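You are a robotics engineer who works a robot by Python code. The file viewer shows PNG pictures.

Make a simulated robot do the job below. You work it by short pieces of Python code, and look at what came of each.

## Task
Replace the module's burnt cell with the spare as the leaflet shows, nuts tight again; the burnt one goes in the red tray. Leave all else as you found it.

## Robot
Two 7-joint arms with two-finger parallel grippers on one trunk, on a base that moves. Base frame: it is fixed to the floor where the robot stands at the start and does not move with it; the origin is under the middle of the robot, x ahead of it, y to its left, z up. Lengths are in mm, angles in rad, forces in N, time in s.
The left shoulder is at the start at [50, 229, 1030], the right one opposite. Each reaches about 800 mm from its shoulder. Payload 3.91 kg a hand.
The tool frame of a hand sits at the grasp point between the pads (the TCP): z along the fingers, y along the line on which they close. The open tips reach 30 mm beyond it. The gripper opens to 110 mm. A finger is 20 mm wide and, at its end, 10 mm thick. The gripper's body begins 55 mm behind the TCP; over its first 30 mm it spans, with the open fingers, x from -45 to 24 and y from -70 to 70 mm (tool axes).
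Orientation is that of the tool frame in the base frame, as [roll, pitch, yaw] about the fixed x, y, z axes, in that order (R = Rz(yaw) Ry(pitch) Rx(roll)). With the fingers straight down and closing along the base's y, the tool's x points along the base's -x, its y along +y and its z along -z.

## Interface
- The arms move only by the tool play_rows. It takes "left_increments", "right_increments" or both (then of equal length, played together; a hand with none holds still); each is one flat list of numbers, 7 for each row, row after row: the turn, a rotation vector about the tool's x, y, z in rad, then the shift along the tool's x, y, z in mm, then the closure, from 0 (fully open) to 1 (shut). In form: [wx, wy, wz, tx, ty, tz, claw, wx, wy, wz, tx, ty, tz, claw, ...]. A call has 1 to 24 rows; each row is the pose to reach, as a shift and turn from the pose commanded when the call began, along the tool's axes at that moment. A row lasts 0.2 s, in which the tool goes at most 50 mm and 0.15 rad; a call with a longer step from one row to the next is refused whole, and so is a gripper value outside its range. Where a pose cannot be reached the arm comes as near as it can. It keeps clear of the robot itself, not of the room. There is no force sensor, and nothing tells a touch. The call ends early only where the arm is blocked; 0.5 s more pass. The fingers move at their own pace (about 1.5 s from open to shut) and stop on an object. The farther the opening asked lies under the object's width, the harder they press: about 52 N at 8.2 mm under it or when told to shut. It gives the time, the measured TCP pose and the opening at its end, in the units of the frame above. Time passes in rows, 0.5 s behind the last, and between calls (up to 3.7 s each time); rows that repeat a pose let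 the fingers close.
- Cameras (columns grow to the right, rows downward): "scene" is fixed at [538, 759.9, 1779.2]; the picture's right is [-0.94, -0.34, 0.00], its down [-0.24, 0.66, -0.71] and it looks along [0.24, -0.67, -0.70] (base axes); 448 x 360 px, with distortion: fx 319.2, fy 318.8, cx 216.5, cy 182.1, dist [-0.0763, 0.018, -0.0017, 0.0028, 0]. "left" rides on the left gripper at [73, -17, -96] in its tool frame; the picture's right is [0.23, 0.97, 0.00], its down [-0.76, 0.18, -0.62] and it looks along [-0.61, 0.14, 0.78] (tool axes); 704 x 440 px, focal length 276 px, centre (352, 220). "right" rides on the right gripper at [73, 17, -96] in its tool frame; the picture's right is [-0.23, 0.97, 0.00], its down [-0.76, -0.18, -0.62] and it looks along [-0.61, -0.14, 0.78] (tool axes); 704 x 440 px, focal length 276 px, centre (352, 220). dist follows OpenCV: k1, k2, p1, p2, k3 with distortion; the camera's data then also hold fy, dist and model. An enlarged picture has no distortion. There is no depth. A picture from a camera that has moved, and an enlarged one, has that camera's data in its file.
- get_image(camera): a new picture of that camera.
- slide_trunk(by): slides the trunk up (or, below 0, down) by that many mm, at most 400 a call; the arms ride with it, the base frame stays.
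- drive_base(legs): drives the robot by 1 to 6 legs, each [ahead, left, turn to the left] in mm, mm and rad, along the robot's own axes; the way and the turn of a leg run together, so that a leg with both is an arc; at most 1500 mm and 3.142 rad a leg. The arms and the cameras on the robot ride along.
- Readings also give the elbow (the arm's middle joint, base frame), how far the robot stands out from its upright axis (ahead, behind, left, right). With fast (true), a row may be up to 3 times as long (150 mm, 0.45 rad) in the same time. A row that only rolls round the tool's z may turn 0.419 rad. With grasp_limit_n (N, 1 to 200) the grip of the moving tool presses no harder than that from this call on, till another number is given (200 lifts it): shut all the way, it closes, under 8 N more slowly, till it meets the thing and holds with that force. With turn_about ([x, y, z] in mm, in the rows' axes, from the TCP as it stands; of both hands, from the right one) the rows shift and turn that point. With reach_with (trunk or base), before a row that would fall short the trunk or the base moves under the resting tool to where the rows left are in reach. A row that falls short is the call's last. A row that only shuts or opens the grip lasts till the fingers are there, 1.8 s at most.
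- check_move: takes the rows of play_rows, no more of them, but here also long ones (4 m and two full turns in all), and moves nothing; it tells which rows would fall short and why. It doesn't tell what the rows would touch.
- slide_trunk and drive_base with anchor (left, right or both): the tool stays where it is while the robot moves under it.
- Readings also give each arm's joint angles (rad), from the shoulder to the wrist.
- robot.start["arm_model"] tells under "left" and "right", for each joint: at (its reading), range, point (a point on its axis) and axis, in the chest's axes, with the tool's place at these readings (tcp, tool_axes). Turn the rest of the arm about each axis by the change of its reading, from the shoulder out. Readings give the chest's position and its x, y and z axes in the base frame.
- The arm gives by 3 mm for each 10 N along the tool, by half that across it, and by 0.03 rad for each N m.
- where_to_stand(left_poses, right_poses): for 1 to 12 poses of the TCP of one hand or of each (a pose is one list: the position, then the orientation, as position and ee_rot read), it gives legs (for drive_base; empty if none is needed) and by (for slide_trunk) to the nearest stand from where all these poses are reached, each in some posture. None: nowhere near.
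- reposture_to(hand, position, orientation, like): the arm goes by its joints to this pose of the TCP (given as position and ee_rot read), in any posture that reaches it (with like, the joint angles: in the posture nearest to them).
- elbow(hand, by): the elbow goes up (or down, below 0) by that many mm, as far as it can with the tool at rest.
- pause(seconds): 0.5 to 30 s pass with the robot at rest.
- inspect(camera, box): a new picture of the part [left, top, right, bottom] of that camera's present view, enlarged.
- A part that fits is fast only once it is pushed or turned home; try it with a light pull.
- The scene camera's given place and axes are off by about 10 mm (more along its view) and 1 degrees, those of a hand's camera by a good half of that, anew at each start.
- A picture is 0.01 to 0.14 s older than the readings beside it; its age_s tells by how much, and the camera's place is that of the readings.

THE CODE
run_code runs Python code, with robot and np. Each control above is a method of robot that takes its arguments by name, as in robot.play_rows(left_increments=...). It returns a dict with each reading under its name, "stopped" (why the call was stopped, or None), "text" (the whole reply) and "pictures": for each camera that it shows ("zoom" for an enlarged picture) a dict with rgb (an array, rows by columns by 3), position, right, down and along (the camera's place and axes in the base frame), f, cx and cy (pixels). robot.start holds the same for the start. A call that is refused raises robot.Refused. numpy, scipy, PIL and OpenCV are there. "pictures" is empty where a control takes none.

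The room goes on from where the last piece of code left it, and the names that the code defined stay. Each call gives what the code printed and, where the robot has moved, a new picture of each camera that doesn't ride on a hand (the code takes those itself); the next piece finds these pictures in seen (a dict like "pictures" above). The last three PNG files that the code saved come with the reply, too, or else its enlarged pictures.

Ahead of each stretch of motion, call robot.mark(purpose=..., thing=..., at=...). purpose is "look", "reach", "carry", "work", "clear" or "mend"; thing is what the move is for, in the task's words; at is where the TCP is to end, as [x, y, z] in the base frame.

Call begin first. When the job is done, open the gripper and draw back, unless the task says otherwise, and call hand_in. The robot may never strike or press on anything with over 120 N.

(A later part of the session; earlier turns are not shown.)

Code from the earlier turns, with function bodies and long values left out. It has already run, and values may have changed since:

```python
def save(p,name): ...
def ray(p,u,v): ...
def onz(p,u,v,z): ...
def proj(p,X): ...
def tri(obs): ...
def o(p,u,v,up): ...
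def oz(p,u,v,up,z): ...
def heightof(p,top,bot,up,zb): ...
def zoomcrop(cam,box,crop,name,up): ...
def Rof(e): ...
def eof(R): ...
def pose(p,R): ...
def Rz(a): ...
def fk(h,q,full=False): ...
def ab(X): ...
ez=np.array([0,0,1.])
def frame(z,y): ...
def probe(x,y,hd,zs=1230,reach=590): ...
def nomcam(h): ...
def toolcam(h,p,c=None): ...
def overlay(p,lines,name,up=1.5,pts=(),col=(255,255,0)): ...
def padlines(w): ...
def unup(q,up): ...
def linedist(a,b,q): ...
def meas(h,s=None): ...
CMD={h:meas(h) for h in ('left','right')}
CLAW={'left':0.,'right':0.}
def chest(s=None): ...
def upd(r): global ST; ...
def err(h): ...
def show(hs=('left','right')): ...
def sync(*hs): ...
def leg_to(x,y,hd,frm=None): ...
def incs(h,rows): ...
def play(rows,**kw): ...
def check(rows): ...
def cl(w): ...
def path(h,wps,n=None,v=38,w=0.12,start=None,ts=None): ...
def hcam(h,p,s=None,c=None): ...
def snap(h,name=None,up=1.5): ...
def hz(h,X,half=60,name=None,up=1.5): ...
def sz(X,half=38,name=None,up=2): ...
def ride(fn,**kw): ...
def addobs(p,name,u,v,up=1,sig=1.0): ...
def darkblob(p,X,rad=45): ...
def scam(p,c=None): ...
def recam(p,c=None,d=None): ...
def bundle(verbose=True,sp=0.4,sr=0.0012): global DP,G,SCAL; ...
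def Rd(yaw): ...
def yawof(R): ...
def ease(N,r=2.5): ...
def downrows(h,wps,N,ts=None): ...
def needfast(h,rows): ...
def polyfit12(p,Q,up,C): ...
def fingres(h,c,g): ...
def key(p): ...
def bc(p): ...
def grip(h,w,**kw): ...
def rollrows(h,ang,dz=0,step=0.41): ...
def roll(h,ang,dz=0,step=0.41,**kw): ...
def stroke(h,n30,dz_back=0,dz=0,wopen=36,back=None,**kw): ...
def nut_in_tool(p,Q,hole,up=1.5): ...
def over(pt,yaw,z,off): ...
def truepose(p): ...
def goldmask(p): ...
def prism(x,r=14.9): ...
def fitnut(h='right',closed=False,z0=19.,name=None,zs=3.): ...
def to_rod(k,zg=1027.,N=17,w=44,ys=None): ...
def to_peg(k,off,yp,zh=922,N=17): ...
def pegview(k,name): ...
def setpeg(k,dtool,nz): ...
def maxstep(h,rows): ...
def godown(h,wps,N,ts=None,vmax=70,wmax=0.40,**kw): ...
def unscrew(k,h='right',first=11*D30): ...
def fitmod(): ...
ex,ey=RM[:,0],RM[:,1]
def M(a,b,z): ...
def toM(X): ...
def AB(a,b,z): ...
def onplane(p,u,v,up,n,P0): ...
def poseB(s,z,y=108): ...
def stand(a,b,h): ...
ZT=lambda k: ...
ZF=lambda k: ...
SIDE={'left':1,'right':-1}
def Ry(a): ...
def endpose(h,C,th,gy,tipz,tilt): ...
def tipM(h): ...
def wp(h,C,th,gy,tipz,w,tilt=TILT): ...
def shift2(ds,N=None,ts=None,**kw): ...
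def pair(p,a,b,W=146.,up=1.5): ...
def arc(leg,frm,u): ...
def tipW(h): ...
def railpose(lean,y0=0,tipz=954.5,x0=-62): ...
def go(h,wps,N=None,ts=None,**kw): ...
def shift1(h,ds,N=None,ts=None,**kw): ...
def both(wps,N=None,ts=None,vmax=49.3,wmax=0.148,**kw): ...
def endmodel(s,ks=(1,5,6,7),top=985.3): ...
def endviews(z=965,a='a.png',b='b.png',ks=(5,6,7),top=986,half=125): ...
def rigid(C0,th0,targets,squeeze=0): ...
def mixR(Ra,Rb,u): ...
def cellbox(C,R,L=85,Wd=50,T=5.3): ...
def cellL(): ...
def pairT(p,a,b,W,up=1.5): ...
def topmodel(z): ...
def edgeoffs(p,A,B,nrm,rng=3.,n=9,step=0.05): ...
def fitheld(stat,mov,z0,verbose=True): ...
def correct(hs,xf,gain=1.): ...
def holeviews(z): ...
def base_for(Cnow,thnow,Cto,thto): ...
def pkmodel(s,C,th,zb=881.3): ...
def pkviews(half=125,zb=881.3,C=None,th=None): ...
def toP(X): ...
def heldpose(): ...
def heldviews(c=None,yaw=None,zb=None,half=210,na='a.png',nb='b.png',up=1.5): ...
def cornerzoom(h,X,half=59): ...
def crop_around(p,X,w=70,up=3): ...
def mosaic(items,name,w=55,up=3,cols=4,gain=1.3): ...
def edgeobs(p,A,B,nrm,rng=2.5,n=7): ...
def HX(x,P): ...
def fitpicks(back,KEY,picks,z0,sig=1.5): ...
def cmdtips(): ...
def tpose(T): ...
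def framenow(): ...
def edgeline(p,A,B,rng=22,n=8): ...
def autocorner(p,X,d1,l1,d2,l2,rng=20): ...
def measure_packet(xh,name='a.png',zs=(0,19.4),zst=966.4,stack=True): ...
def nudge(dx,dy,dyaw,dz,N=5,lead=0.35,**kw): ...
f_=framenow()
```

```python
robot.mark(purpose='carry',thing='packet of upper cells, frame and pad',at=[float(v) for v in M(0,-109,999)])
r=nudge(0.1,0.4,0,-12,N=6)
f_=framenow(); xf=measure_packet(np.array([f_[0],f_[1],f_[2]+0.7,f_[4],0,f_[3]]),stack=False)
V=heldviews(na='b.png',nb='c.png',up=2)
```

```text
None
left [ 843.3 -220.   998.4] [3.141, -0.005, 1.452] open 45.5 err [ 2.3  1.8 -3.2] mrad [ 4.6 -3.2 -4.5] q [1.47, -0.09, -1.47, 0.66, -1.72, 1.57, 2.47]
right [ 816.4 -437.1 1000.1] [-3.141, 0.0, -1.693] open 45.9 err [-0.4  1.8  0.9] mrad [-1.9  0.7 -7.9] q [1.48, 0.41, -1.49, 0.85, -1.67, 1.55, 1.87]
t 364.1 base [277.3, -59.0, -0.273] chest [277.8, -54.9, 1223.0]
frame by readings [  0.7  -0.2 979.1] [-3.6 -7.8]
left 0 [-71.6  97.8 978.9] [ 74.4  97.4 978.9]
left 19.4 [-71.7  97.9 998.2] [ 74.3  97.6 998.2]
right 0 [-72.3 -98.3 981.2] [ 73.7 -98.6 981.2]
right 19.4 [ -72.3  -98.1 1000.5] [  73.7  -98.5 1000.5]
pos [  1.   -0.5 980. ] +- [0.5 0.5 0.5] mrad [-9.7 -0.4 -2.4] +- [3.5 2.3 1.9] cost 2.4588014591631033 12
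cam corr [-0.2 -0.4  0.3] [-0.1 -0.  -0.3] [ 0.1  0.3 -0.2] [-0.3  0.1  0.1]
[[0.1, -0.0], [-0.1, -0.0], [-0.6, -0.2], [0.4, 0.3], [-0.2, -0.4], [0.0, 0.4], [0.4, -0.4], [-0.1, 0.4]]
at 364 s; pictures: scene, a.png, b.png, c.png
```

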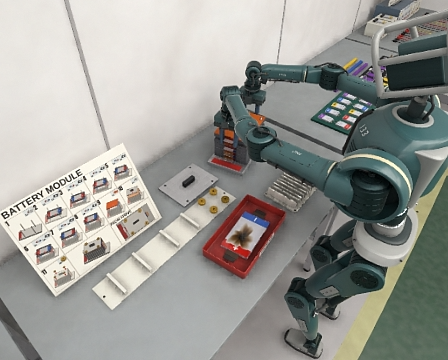

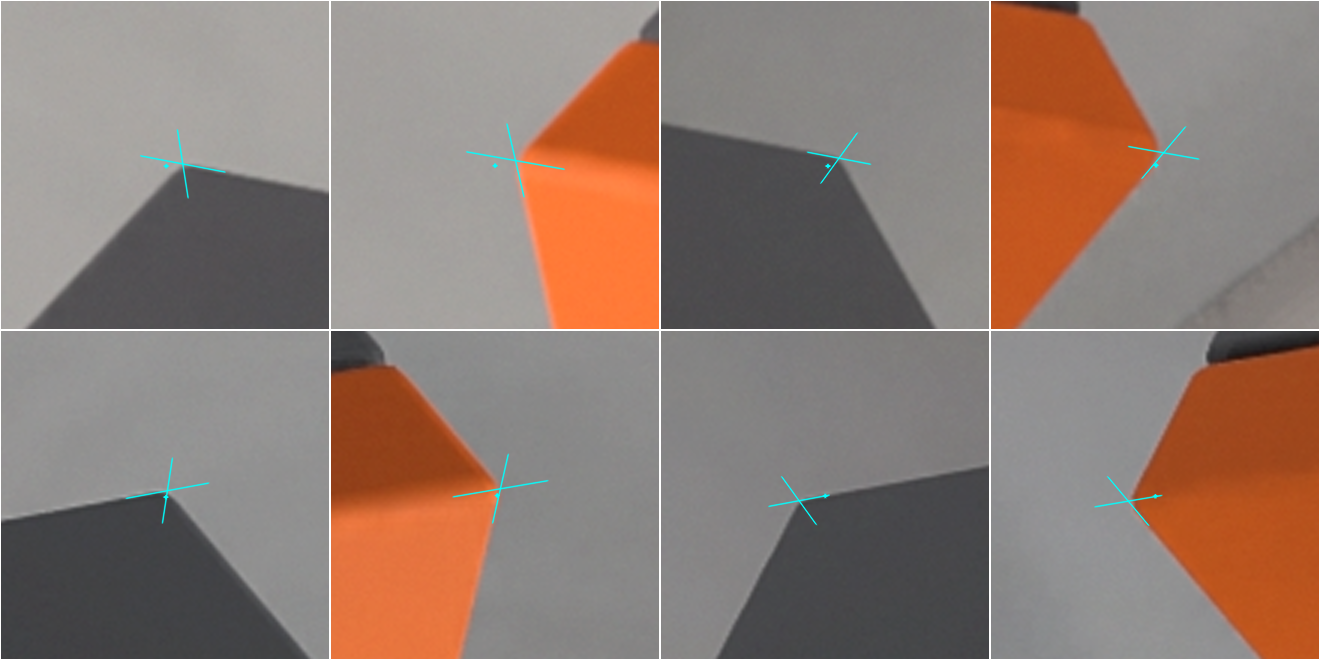

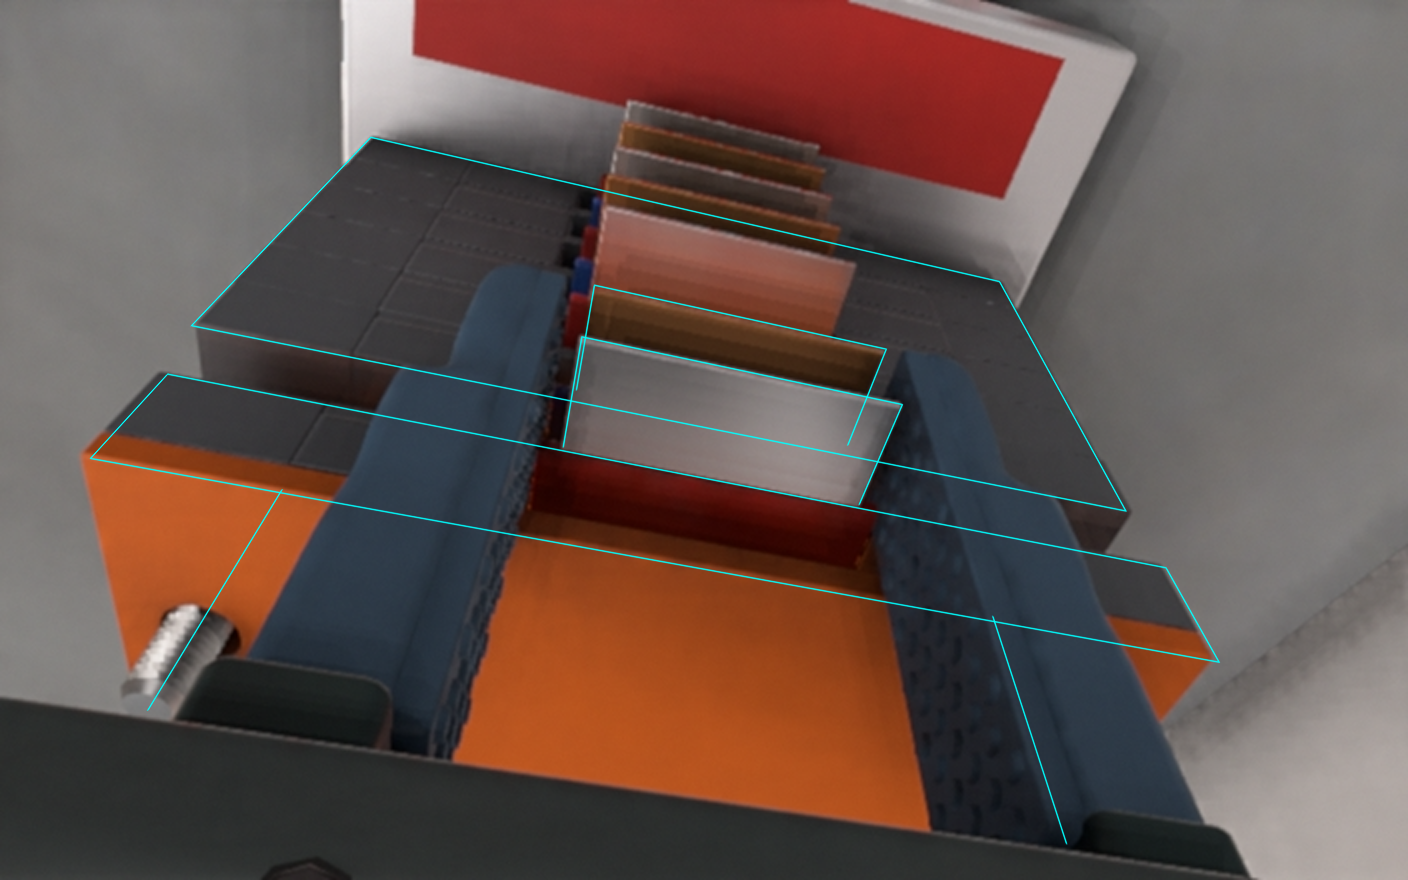

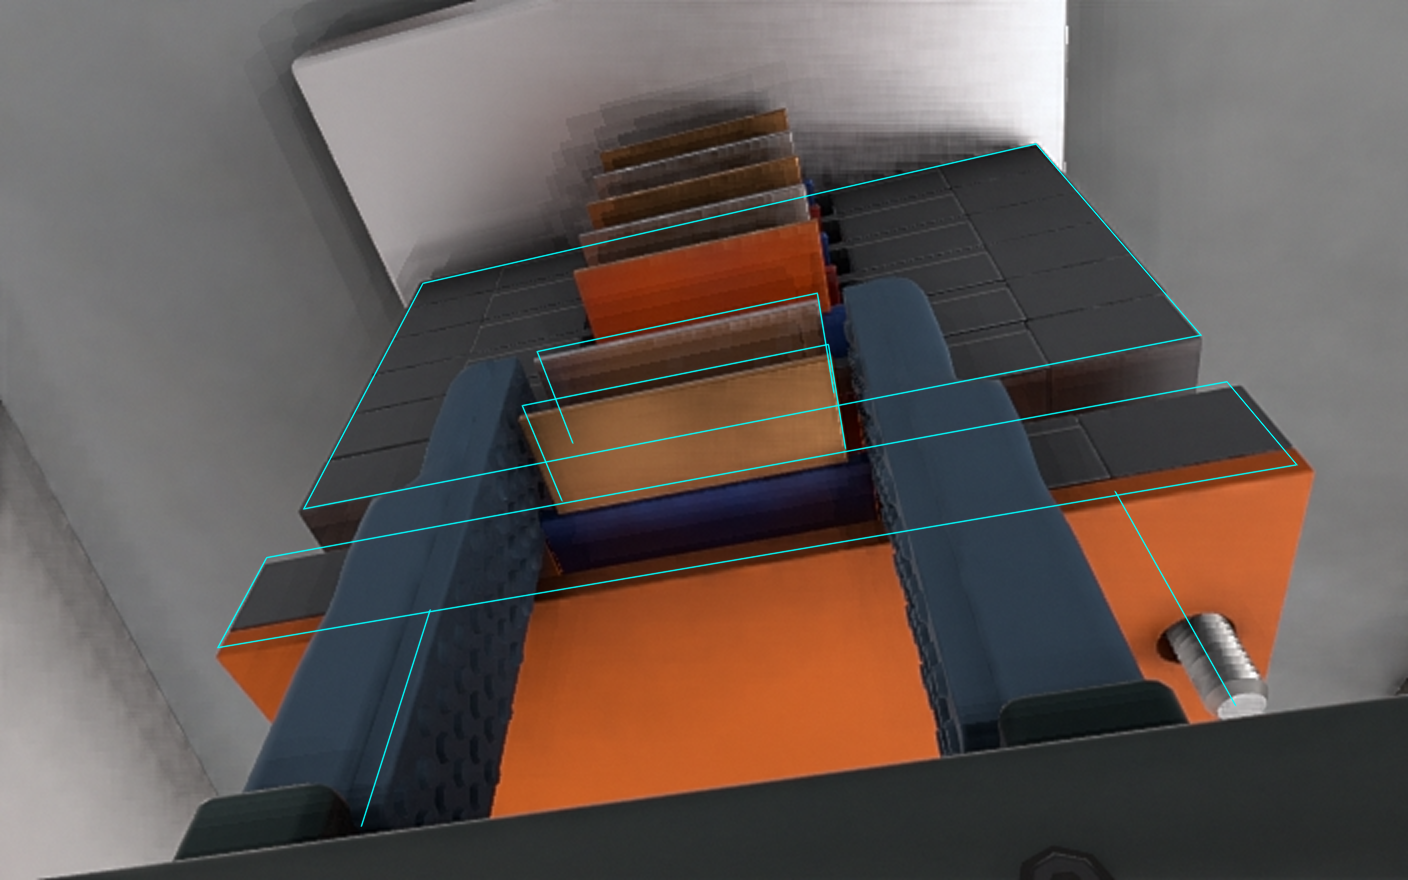

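```python
robot.mark(purpose='carry',thing='packet of upper cells, frame and pad',at=[float(v) for v in M(0,-109,996)])
r=nudge(-1.6,0.1,0.002,-3.5,N=5,lead=0.0)
f_=framenow(); xf=measure_packet(np.array([f_[0],f_[1],f_[2]+0.7,f_[4],0,f_[3]]),stack=True)
V=heldviews(na='b.png',nb='c.png',up=2)
```

```text
None
left [ 841.8 -218.8  996.6] [3.141, -0.005, 1.452] open 45.5 err [ 2.5  2.7 -1.5] mrad [ 4.6 -3.1 -6.5] q [1.47, -0.08, -1.47, 0.69, -1.72, 1.56, 2.48]
right [ 814.2 -435.7  997.8] [-3.141, 0.0, -1.693] open 45.9 err [-1.3  2.9  2.1] mrad [-1.9  0.7 -9.9] q [1.48, 0.42, -1.49, 0.87, -1.67, 1.55, 1.88]
t 365.6 base [277.3, -59.0, -0.273] chest [277.9, -54.9, 1223.0]
frame by readings [ -1.3   0.9 977.1] [-6.9 -5.5]
left 0 [-72.6  98.8 977.1] [ 73.4  98.5 977.1]
left 19.4 [-72.7  98.8 996.4] [ 73.3  98.6 996.4]
left s [-73.1  96.  964.3] [ 72.9  99.7 964.3]
right 0 [-73.9 -97.2 978.9] [ 72.1 -97.5 978.9]
right 19.4 [-74.  -97.  998.2] [ 72.  -97.3 998.2]
right s [-72.6 -97.6 968.3] [ 73.4 -97.8 968.3]
pos [ -1.1   0.7 977.7] +- [0.1 0.1 0.2] mrad [  8.  -11.4  -8.3] +- [1.6 2.2 1. ] cost 72.5280132661152 20
cam corr [-0.1 -0.3  1.7] [  0.9  -2.4 -15. ] [-0.5  0.1 -1.8] [ 0.4 -1.6  1.2]
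[[-0.8, -3.2], [0.1, 5.4], [-0.7, -0.0], [-0.1, -0.7], [0.6, -0.3], [0.2, 1.2], [0.3, -2.0], [-0.4, 0.7], [-0.5, 1.3], [0.9, -1.5], [0.7, 0.5], [-0.2, 0.2]]
at 366 s; pictures: scene, a.png, b.png, c.png
```

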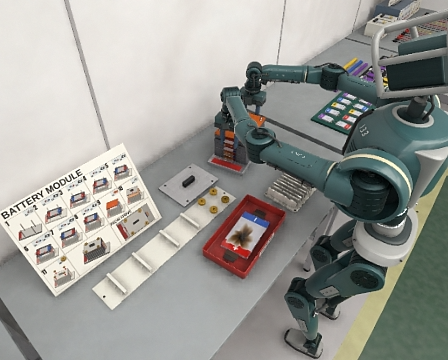

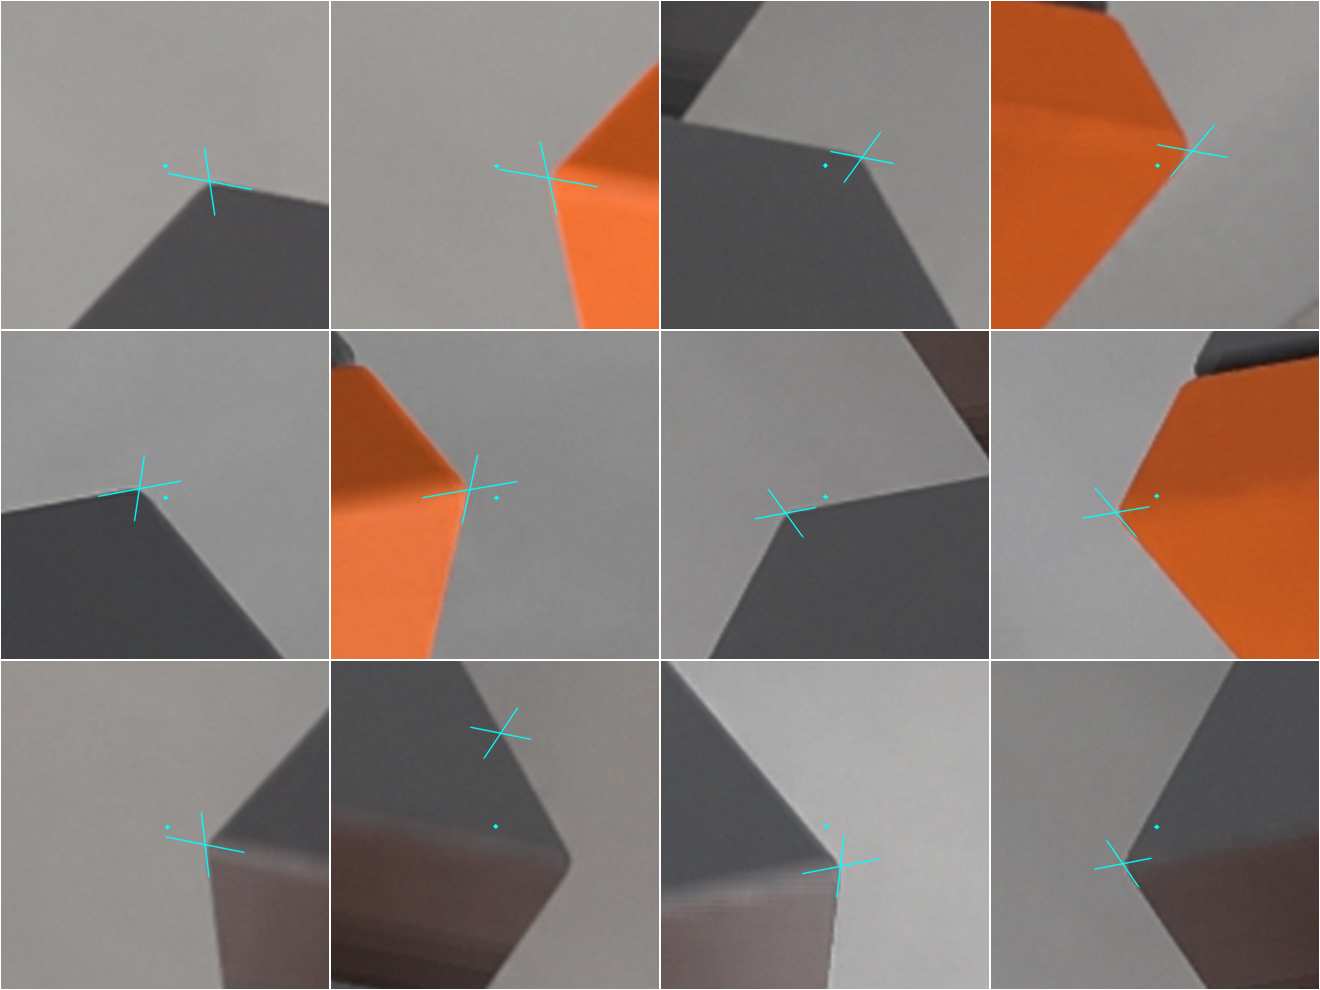

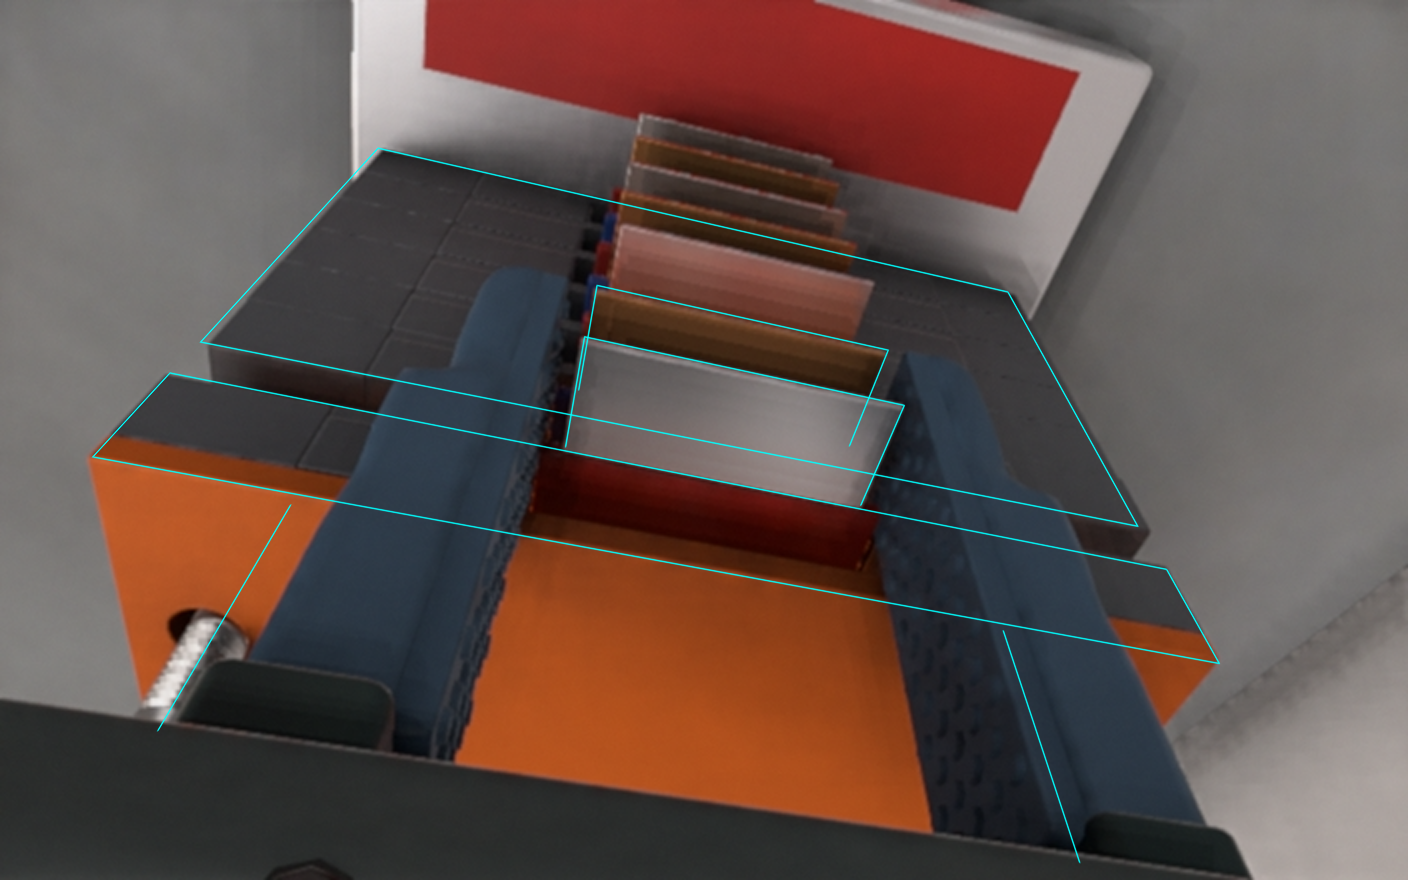

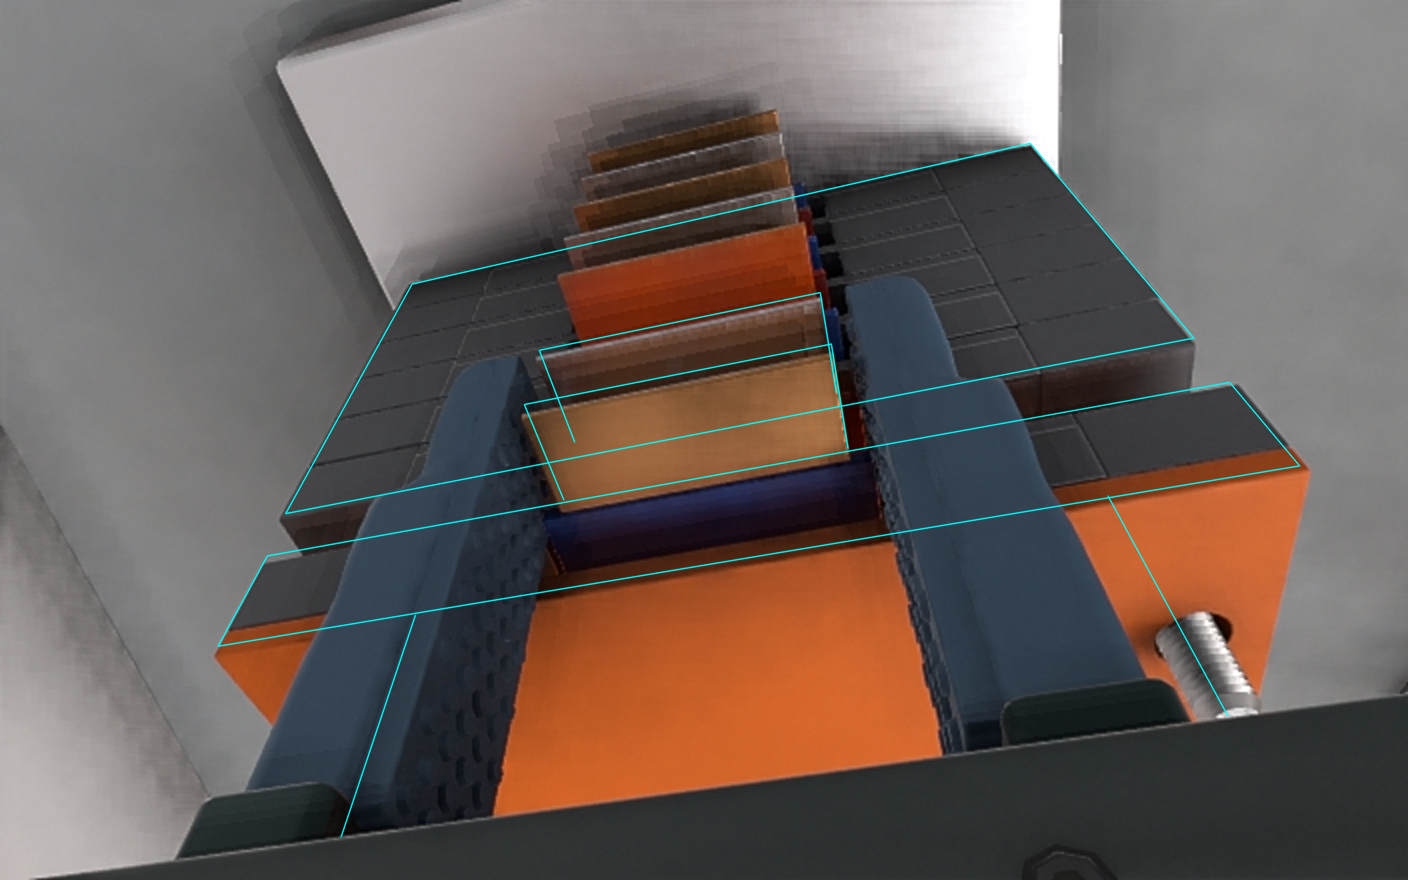

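```python
robot.mark(purpose='carry',thing='packet of upper cells, frame and pad',at=[float(v) for v in M(0,-109,991)])
r=nudge(0,-0.9,0.001,-5,N=5,lead=0.1)
f_=framenow(); xf=measure_packet(np.array([f_[0]+0.5,f_[1],f_[2]+0.7,f_[4],0,f_[3]]),stack=False)
V=heldviews(na='b.png',nb='c.png',up=2)
```

```text
None
left [ 841.2 -220.4  992. ] [-3.138, -0.005, 1.455] open 45.5 err [ 2.2  1.9 -1.1] mrad [ 5.1  1.  -4.5] q [1.46, -0.09, -1.48, 0.68, -1.73, 1.56, 2.48]
right [ 814.6 -436.8  991.7] [3.14, 0.002, -1.691] open 45.9 err [-0.9  2.7  1. ] mrad [ 0.3  2.6 -8.9] q [1.47, 0.42, -1.49, 0.86, -1.67, 1.54, 1.87]
t 367.2 base [277.3, -59.0, -0.273] chest [277.8, -54.9, 1223.0]
frame by readings [ -1.3  -0.5 971.7] [-2.4  1.4]
left 0 [-72.4  96.9 972.2] [ 73.6  97.  972.2]
left 19.4 [-72.5  96.7 991.7] [ 73.5  97.1 991.7]
right 0 [-73.4 -97.8 972.7] [ 72.6 -98.7 972.7]
right 19.4 [-73.3 -98.  992.1] [ 72.7 -98.6 992.1]
pos [  0.2  -0.6 972.6] +- [0.5 0.5 0.5] mrad [ 0.2  3.6 -1.8] +- [3.5 2.3 1.9] cost 4.313196954304116 12
cam corr [-0.3  0.1  0.2] [-0.1  0.  -0.6] [ 0.2 -0.1 -0.2] [-0.3  0.   0. ]
[[-1.0, 0.2], [0.7, -0.3], [-0.4, -0.1], [0.4, 0.3], [-0.6, -0.7], [0.4, 0.7], [-0.1, 0.3], [0.1, -0.3]]
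at 367 s; pictures: scene, a.png, b.png, c.png
```

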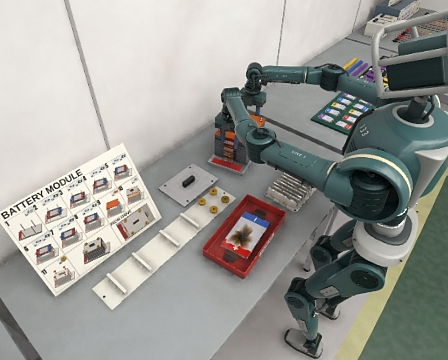

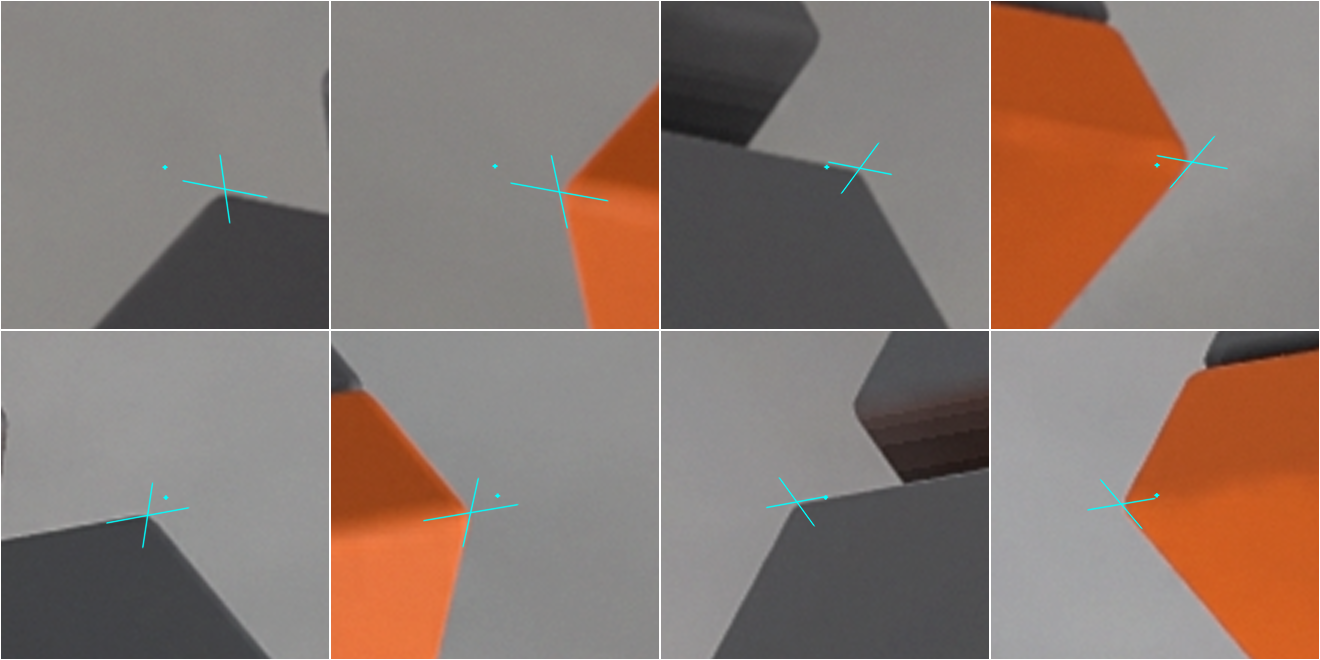

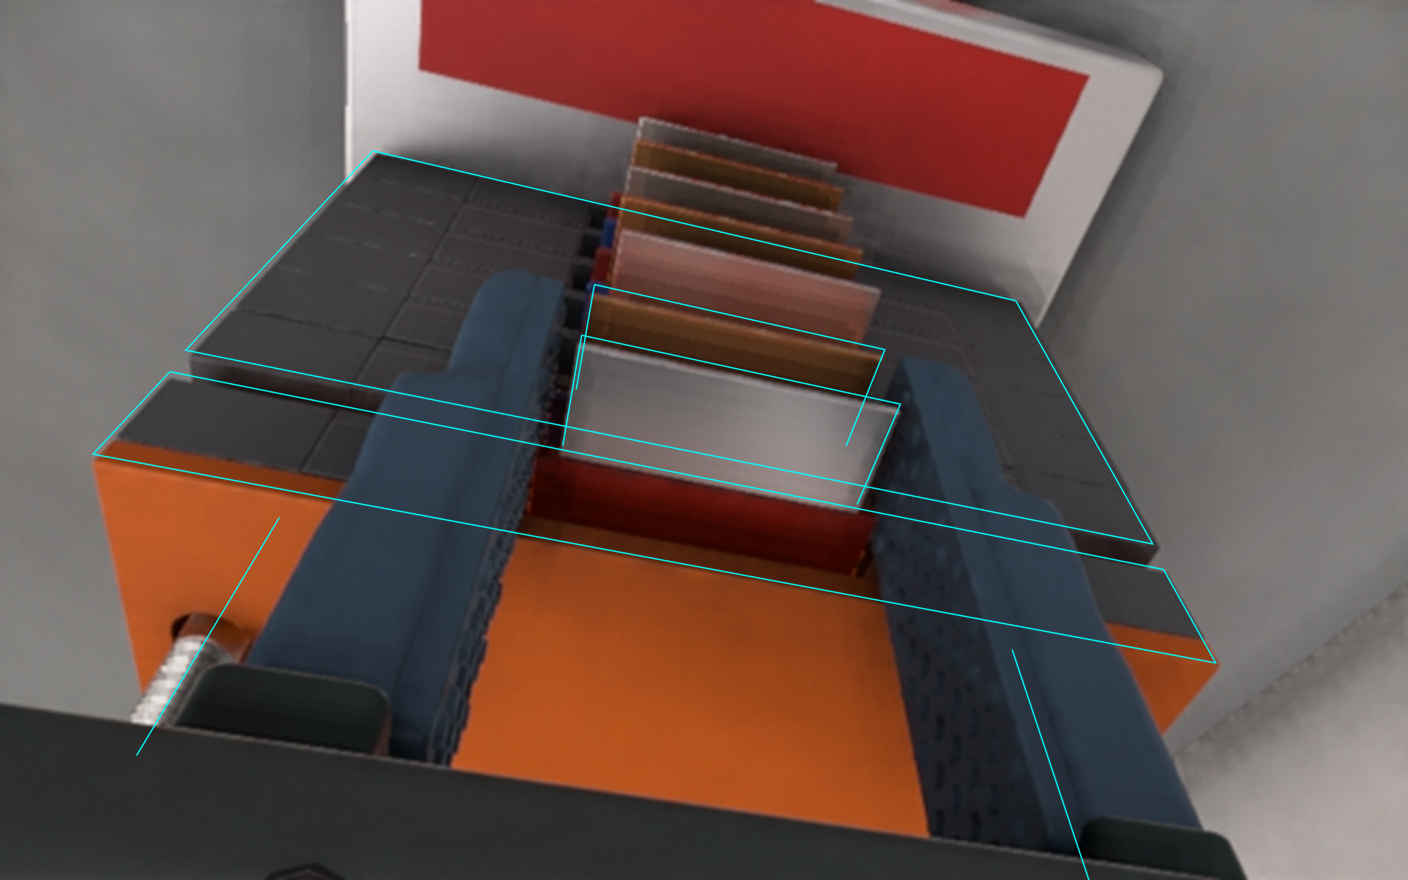

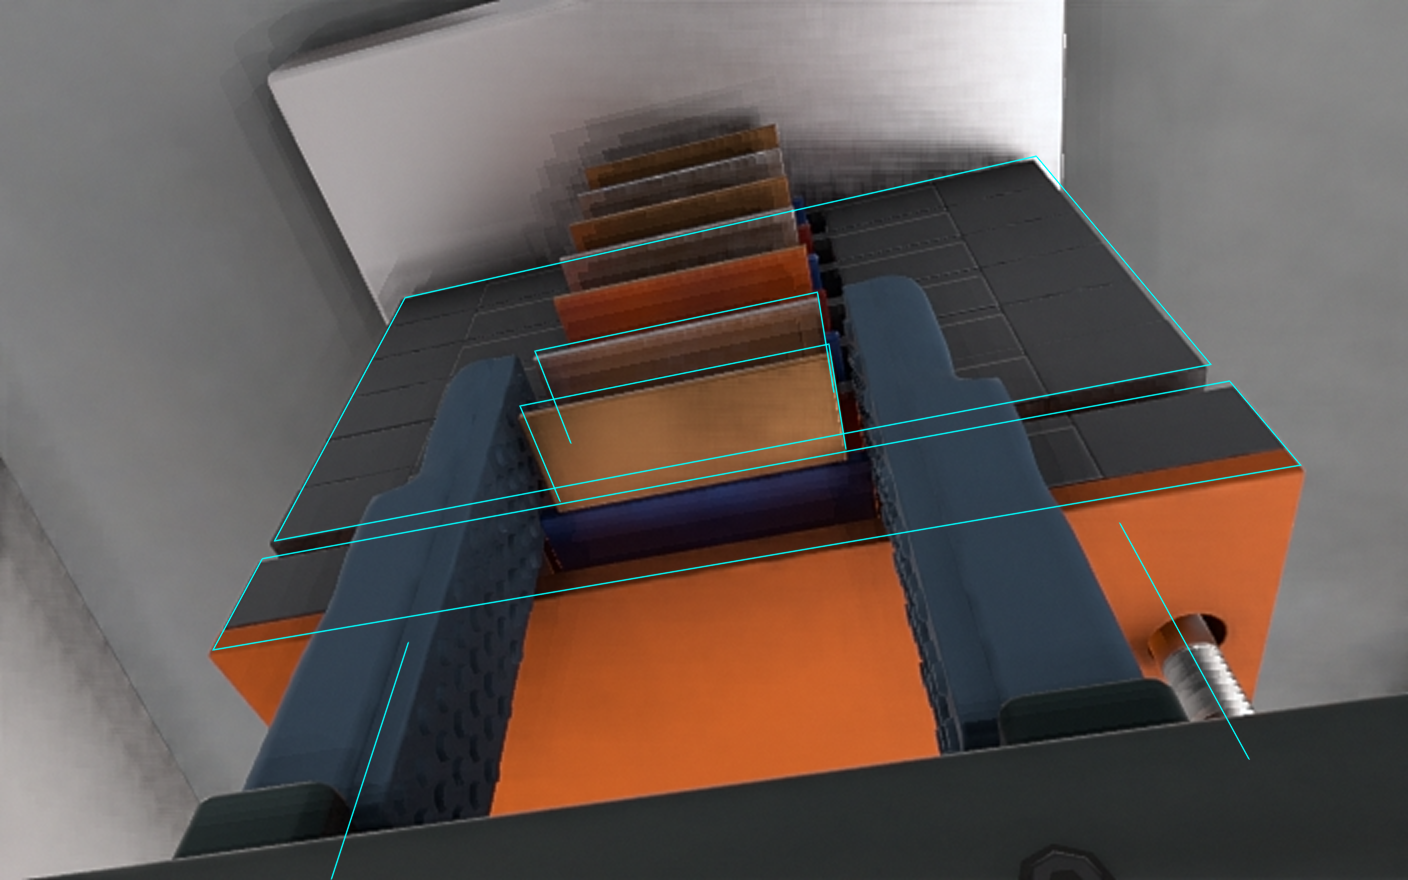

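```python
robot.mark(purpose='carry',thing='packet of upper cells, frame and pad',at=[float(v) for v in M(0,-109,985)])
r=nudge(0.3,0.1,0.0,-7.5,N=5,lead=0.4)
V=heldviews(na='b.png',nb='c.png',up=2)
f_=framenow(); xf=measure_packet(np.array([0.3,-0.3,966.6,0,0,0]),stack=False,zs=(19.4,))
```

```text
None
left [ 839.6 -220.3  988. ] [3.14, -0.006, 1.449] open 45.5 err [0.3 2.  2.4] mrad [  5.5  -4.3 -10.5] q [1.45, -0.09, -1.48, 0.66, -1.73, 1.55, 2.47]
right [ 814.1 -436.6  986.9] [-3.141, 0.003, -1.694] open 45.9 err [-1.7  2.8  3.7] mrad [  1.1   0.3 -11.9] q [1.46, 0.41, -1.49, 0.86, -1.67, 1.53, 1.87]
t 368.7 base [277.3, -59.0, -0.271] chest [276.9, -56.0, 1222.4]
frame by readings [ -2.2  -0.4 967.3] [2.2 5.1]
left 19.4 [-71.5 100.  985.9] [ 74.4  94.7 985.9]
right 19.4 [-73.  -98.  987.4] [ 73.  -98.5 987.4]
pos [  0.3  -0.6 966.9] +- [0.7 0.5 0.5] mrad [ -7.9 -18.4 -19.4] +- [4.7 2.4 2.1] cost 6.430928343085052 4
cam corr [1.4 0.  0. ] [0.  0.3 1. ] [-0.9 -0.  -0. ] [-0.  -0.2  0.8]
[[0.1, 0.2], [0.2, -0.2], [0.1, -0.2], [0.1, 0.1]]
at 369 s; pictures: scene, b.png, c.png, a.png
```

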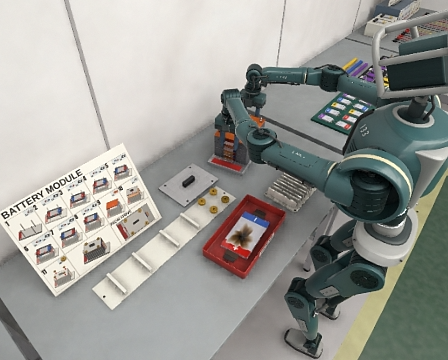

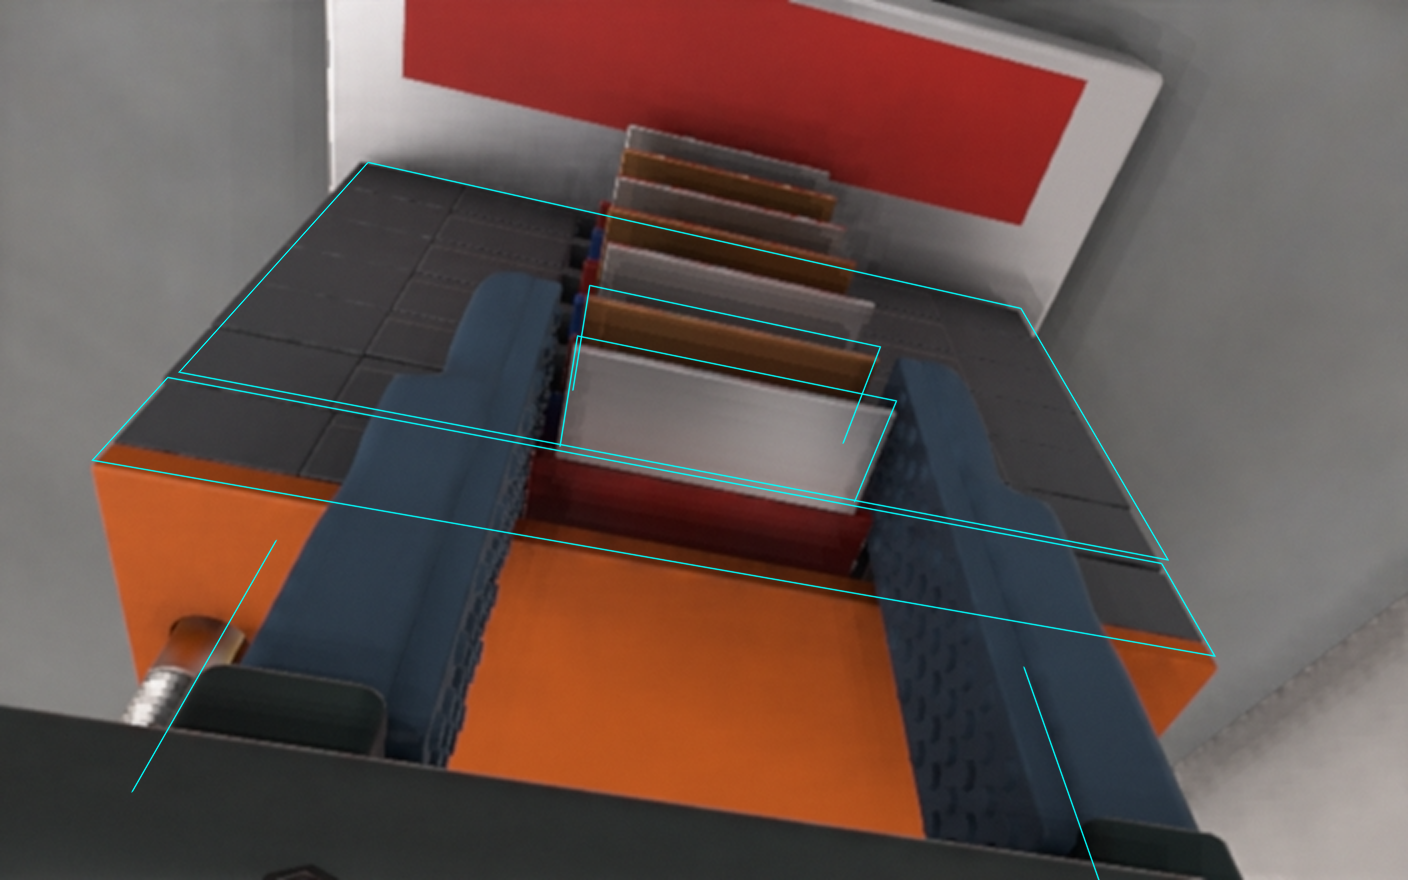

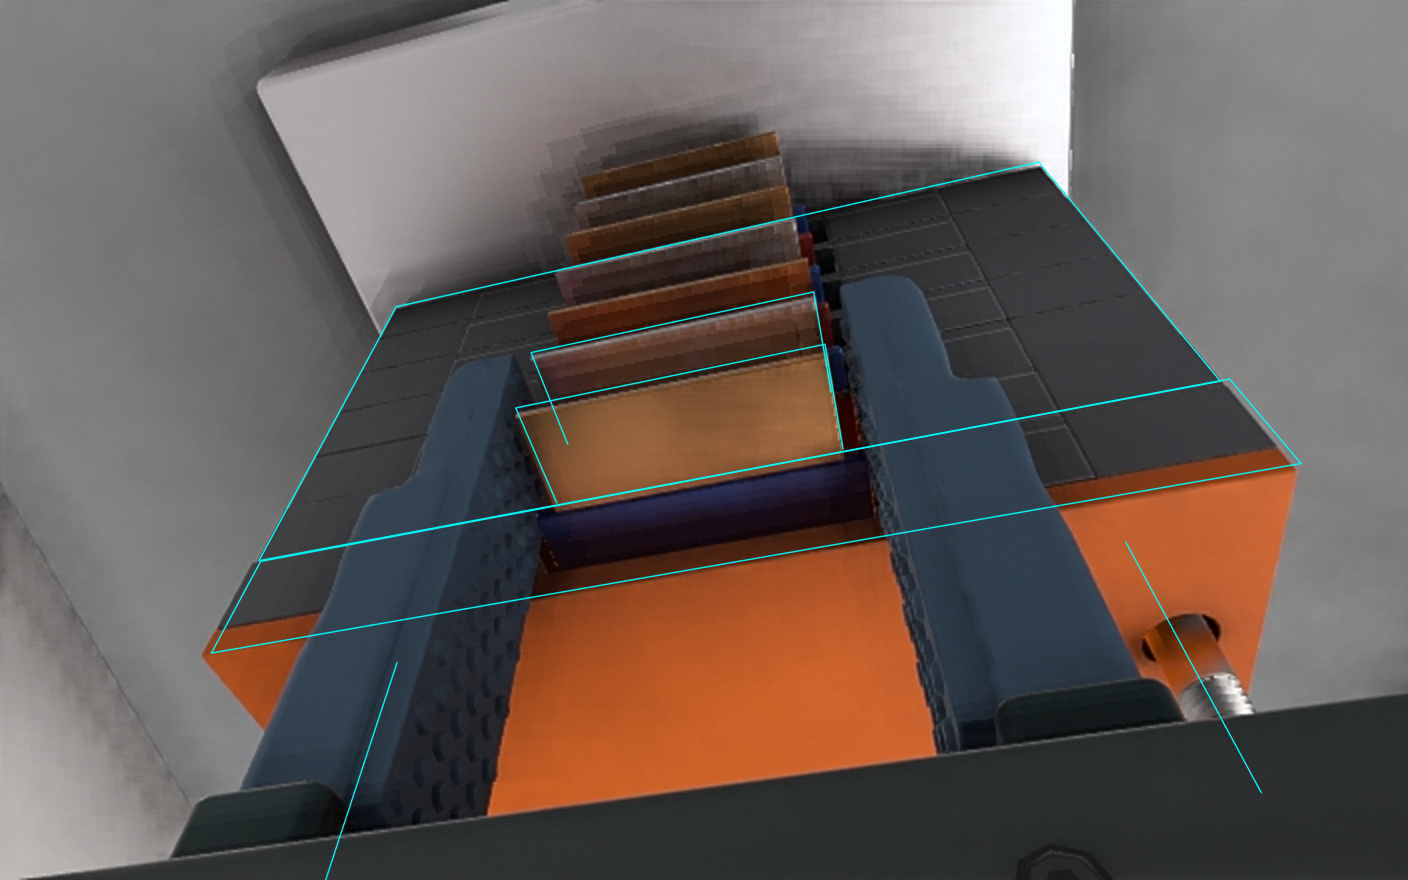

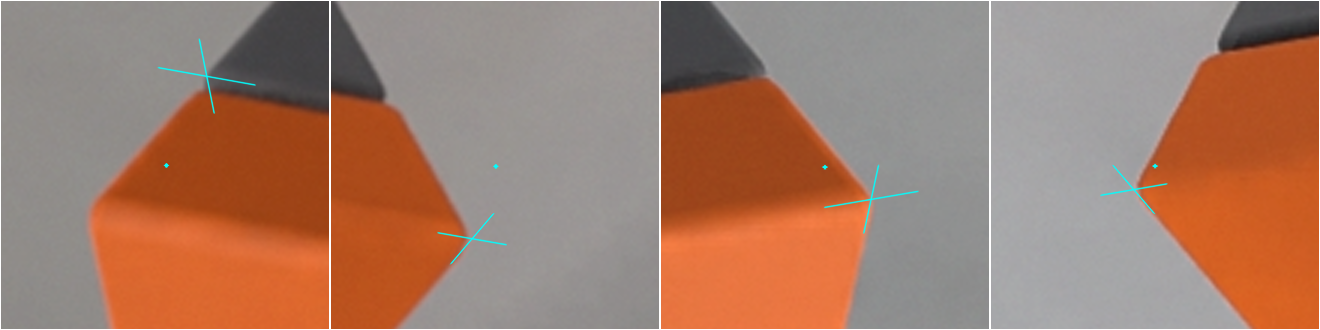

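```python
robot.mark(purpose='clear',thing='packet of upper cells, frame and pad',at=[float(v) for v in M(0,-116,1040)])
rows={}
for h in SIDE:
    p,R=CMD[h]; e=err(h)[0]; p1=p+np.array([0.5*e[0],0.7*e[1],0.7*e[2]])+ey*SIDE[h]*0.3
    rows[h]=[(p1,R,1.0),(p1,R,cl(60))]
r=play(rows); show()
r=shift2([{h:ey*SIDE[h]*4+ez*8 for h in SIDE},{h:ey*SIDE[h]*8+ez*55 for h in SIDE}],N=5,ts=[1,1.6]); show()
for h,n in (('left','a.png'),('right','b.png')):
    s=SIDE[h]; p=hz(h,M(0,s*100,965),190)
    overlay(p,[[M(-73,s*97.7,986),M(73,s*97.7,986)]],n,col=(0,255,255),up=2)
p=sz(M(0,0,950),38,'c.png')
```

```text
left [ 841.6 -217.   986. ] [3.14, -0.006, 1.451] open 59.5 err [ 2.1  3.6 -1.3] mrad [ 5.5 -4.3 -8.5] q [1.45, -0.08, -1.48, 0.67, -1.73, 1.54, 2.47]
right [ 814.2 -436.8  986.3] [-3.141, 0.003, -1.694] open 59.9 err [-0.7  0.9  0.5] mrad [  1.1   0.3 -11.9] q [1.46, 0.42, -1.49, 0.87, -1.67, 1.53, 1.88]
t 370.0 base [277.3, -59.0, -0.273] chest [276.9, -56.0, 1222.3]
left [ 843.2 -211.7 1039.4] [3.14, -0.006, 1.449] open 59.5 err [ 2.7  1.  -2.9] mrad [  5.5  -4.3 -10.5] q [1.53, -0.05, -1.44, 0.73, -1.69, 1.63, 2.49]
right [ 814.  -443.9 1041.9] [-3.141, 0.003, -1.694] open 59.9 err [0.  1.8 1.1] mrad [  1.1   0.3 -11.9] q [1.54, 0.42, -1.47, 0.86, -1.65, 1.62, 1.86]
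t 371.5 base [277.3, -59.0, -0.273] chest [277.0, -56.1, 1222.3]
at 371 s; pictures: scene, a.png, b.png, c.png
```

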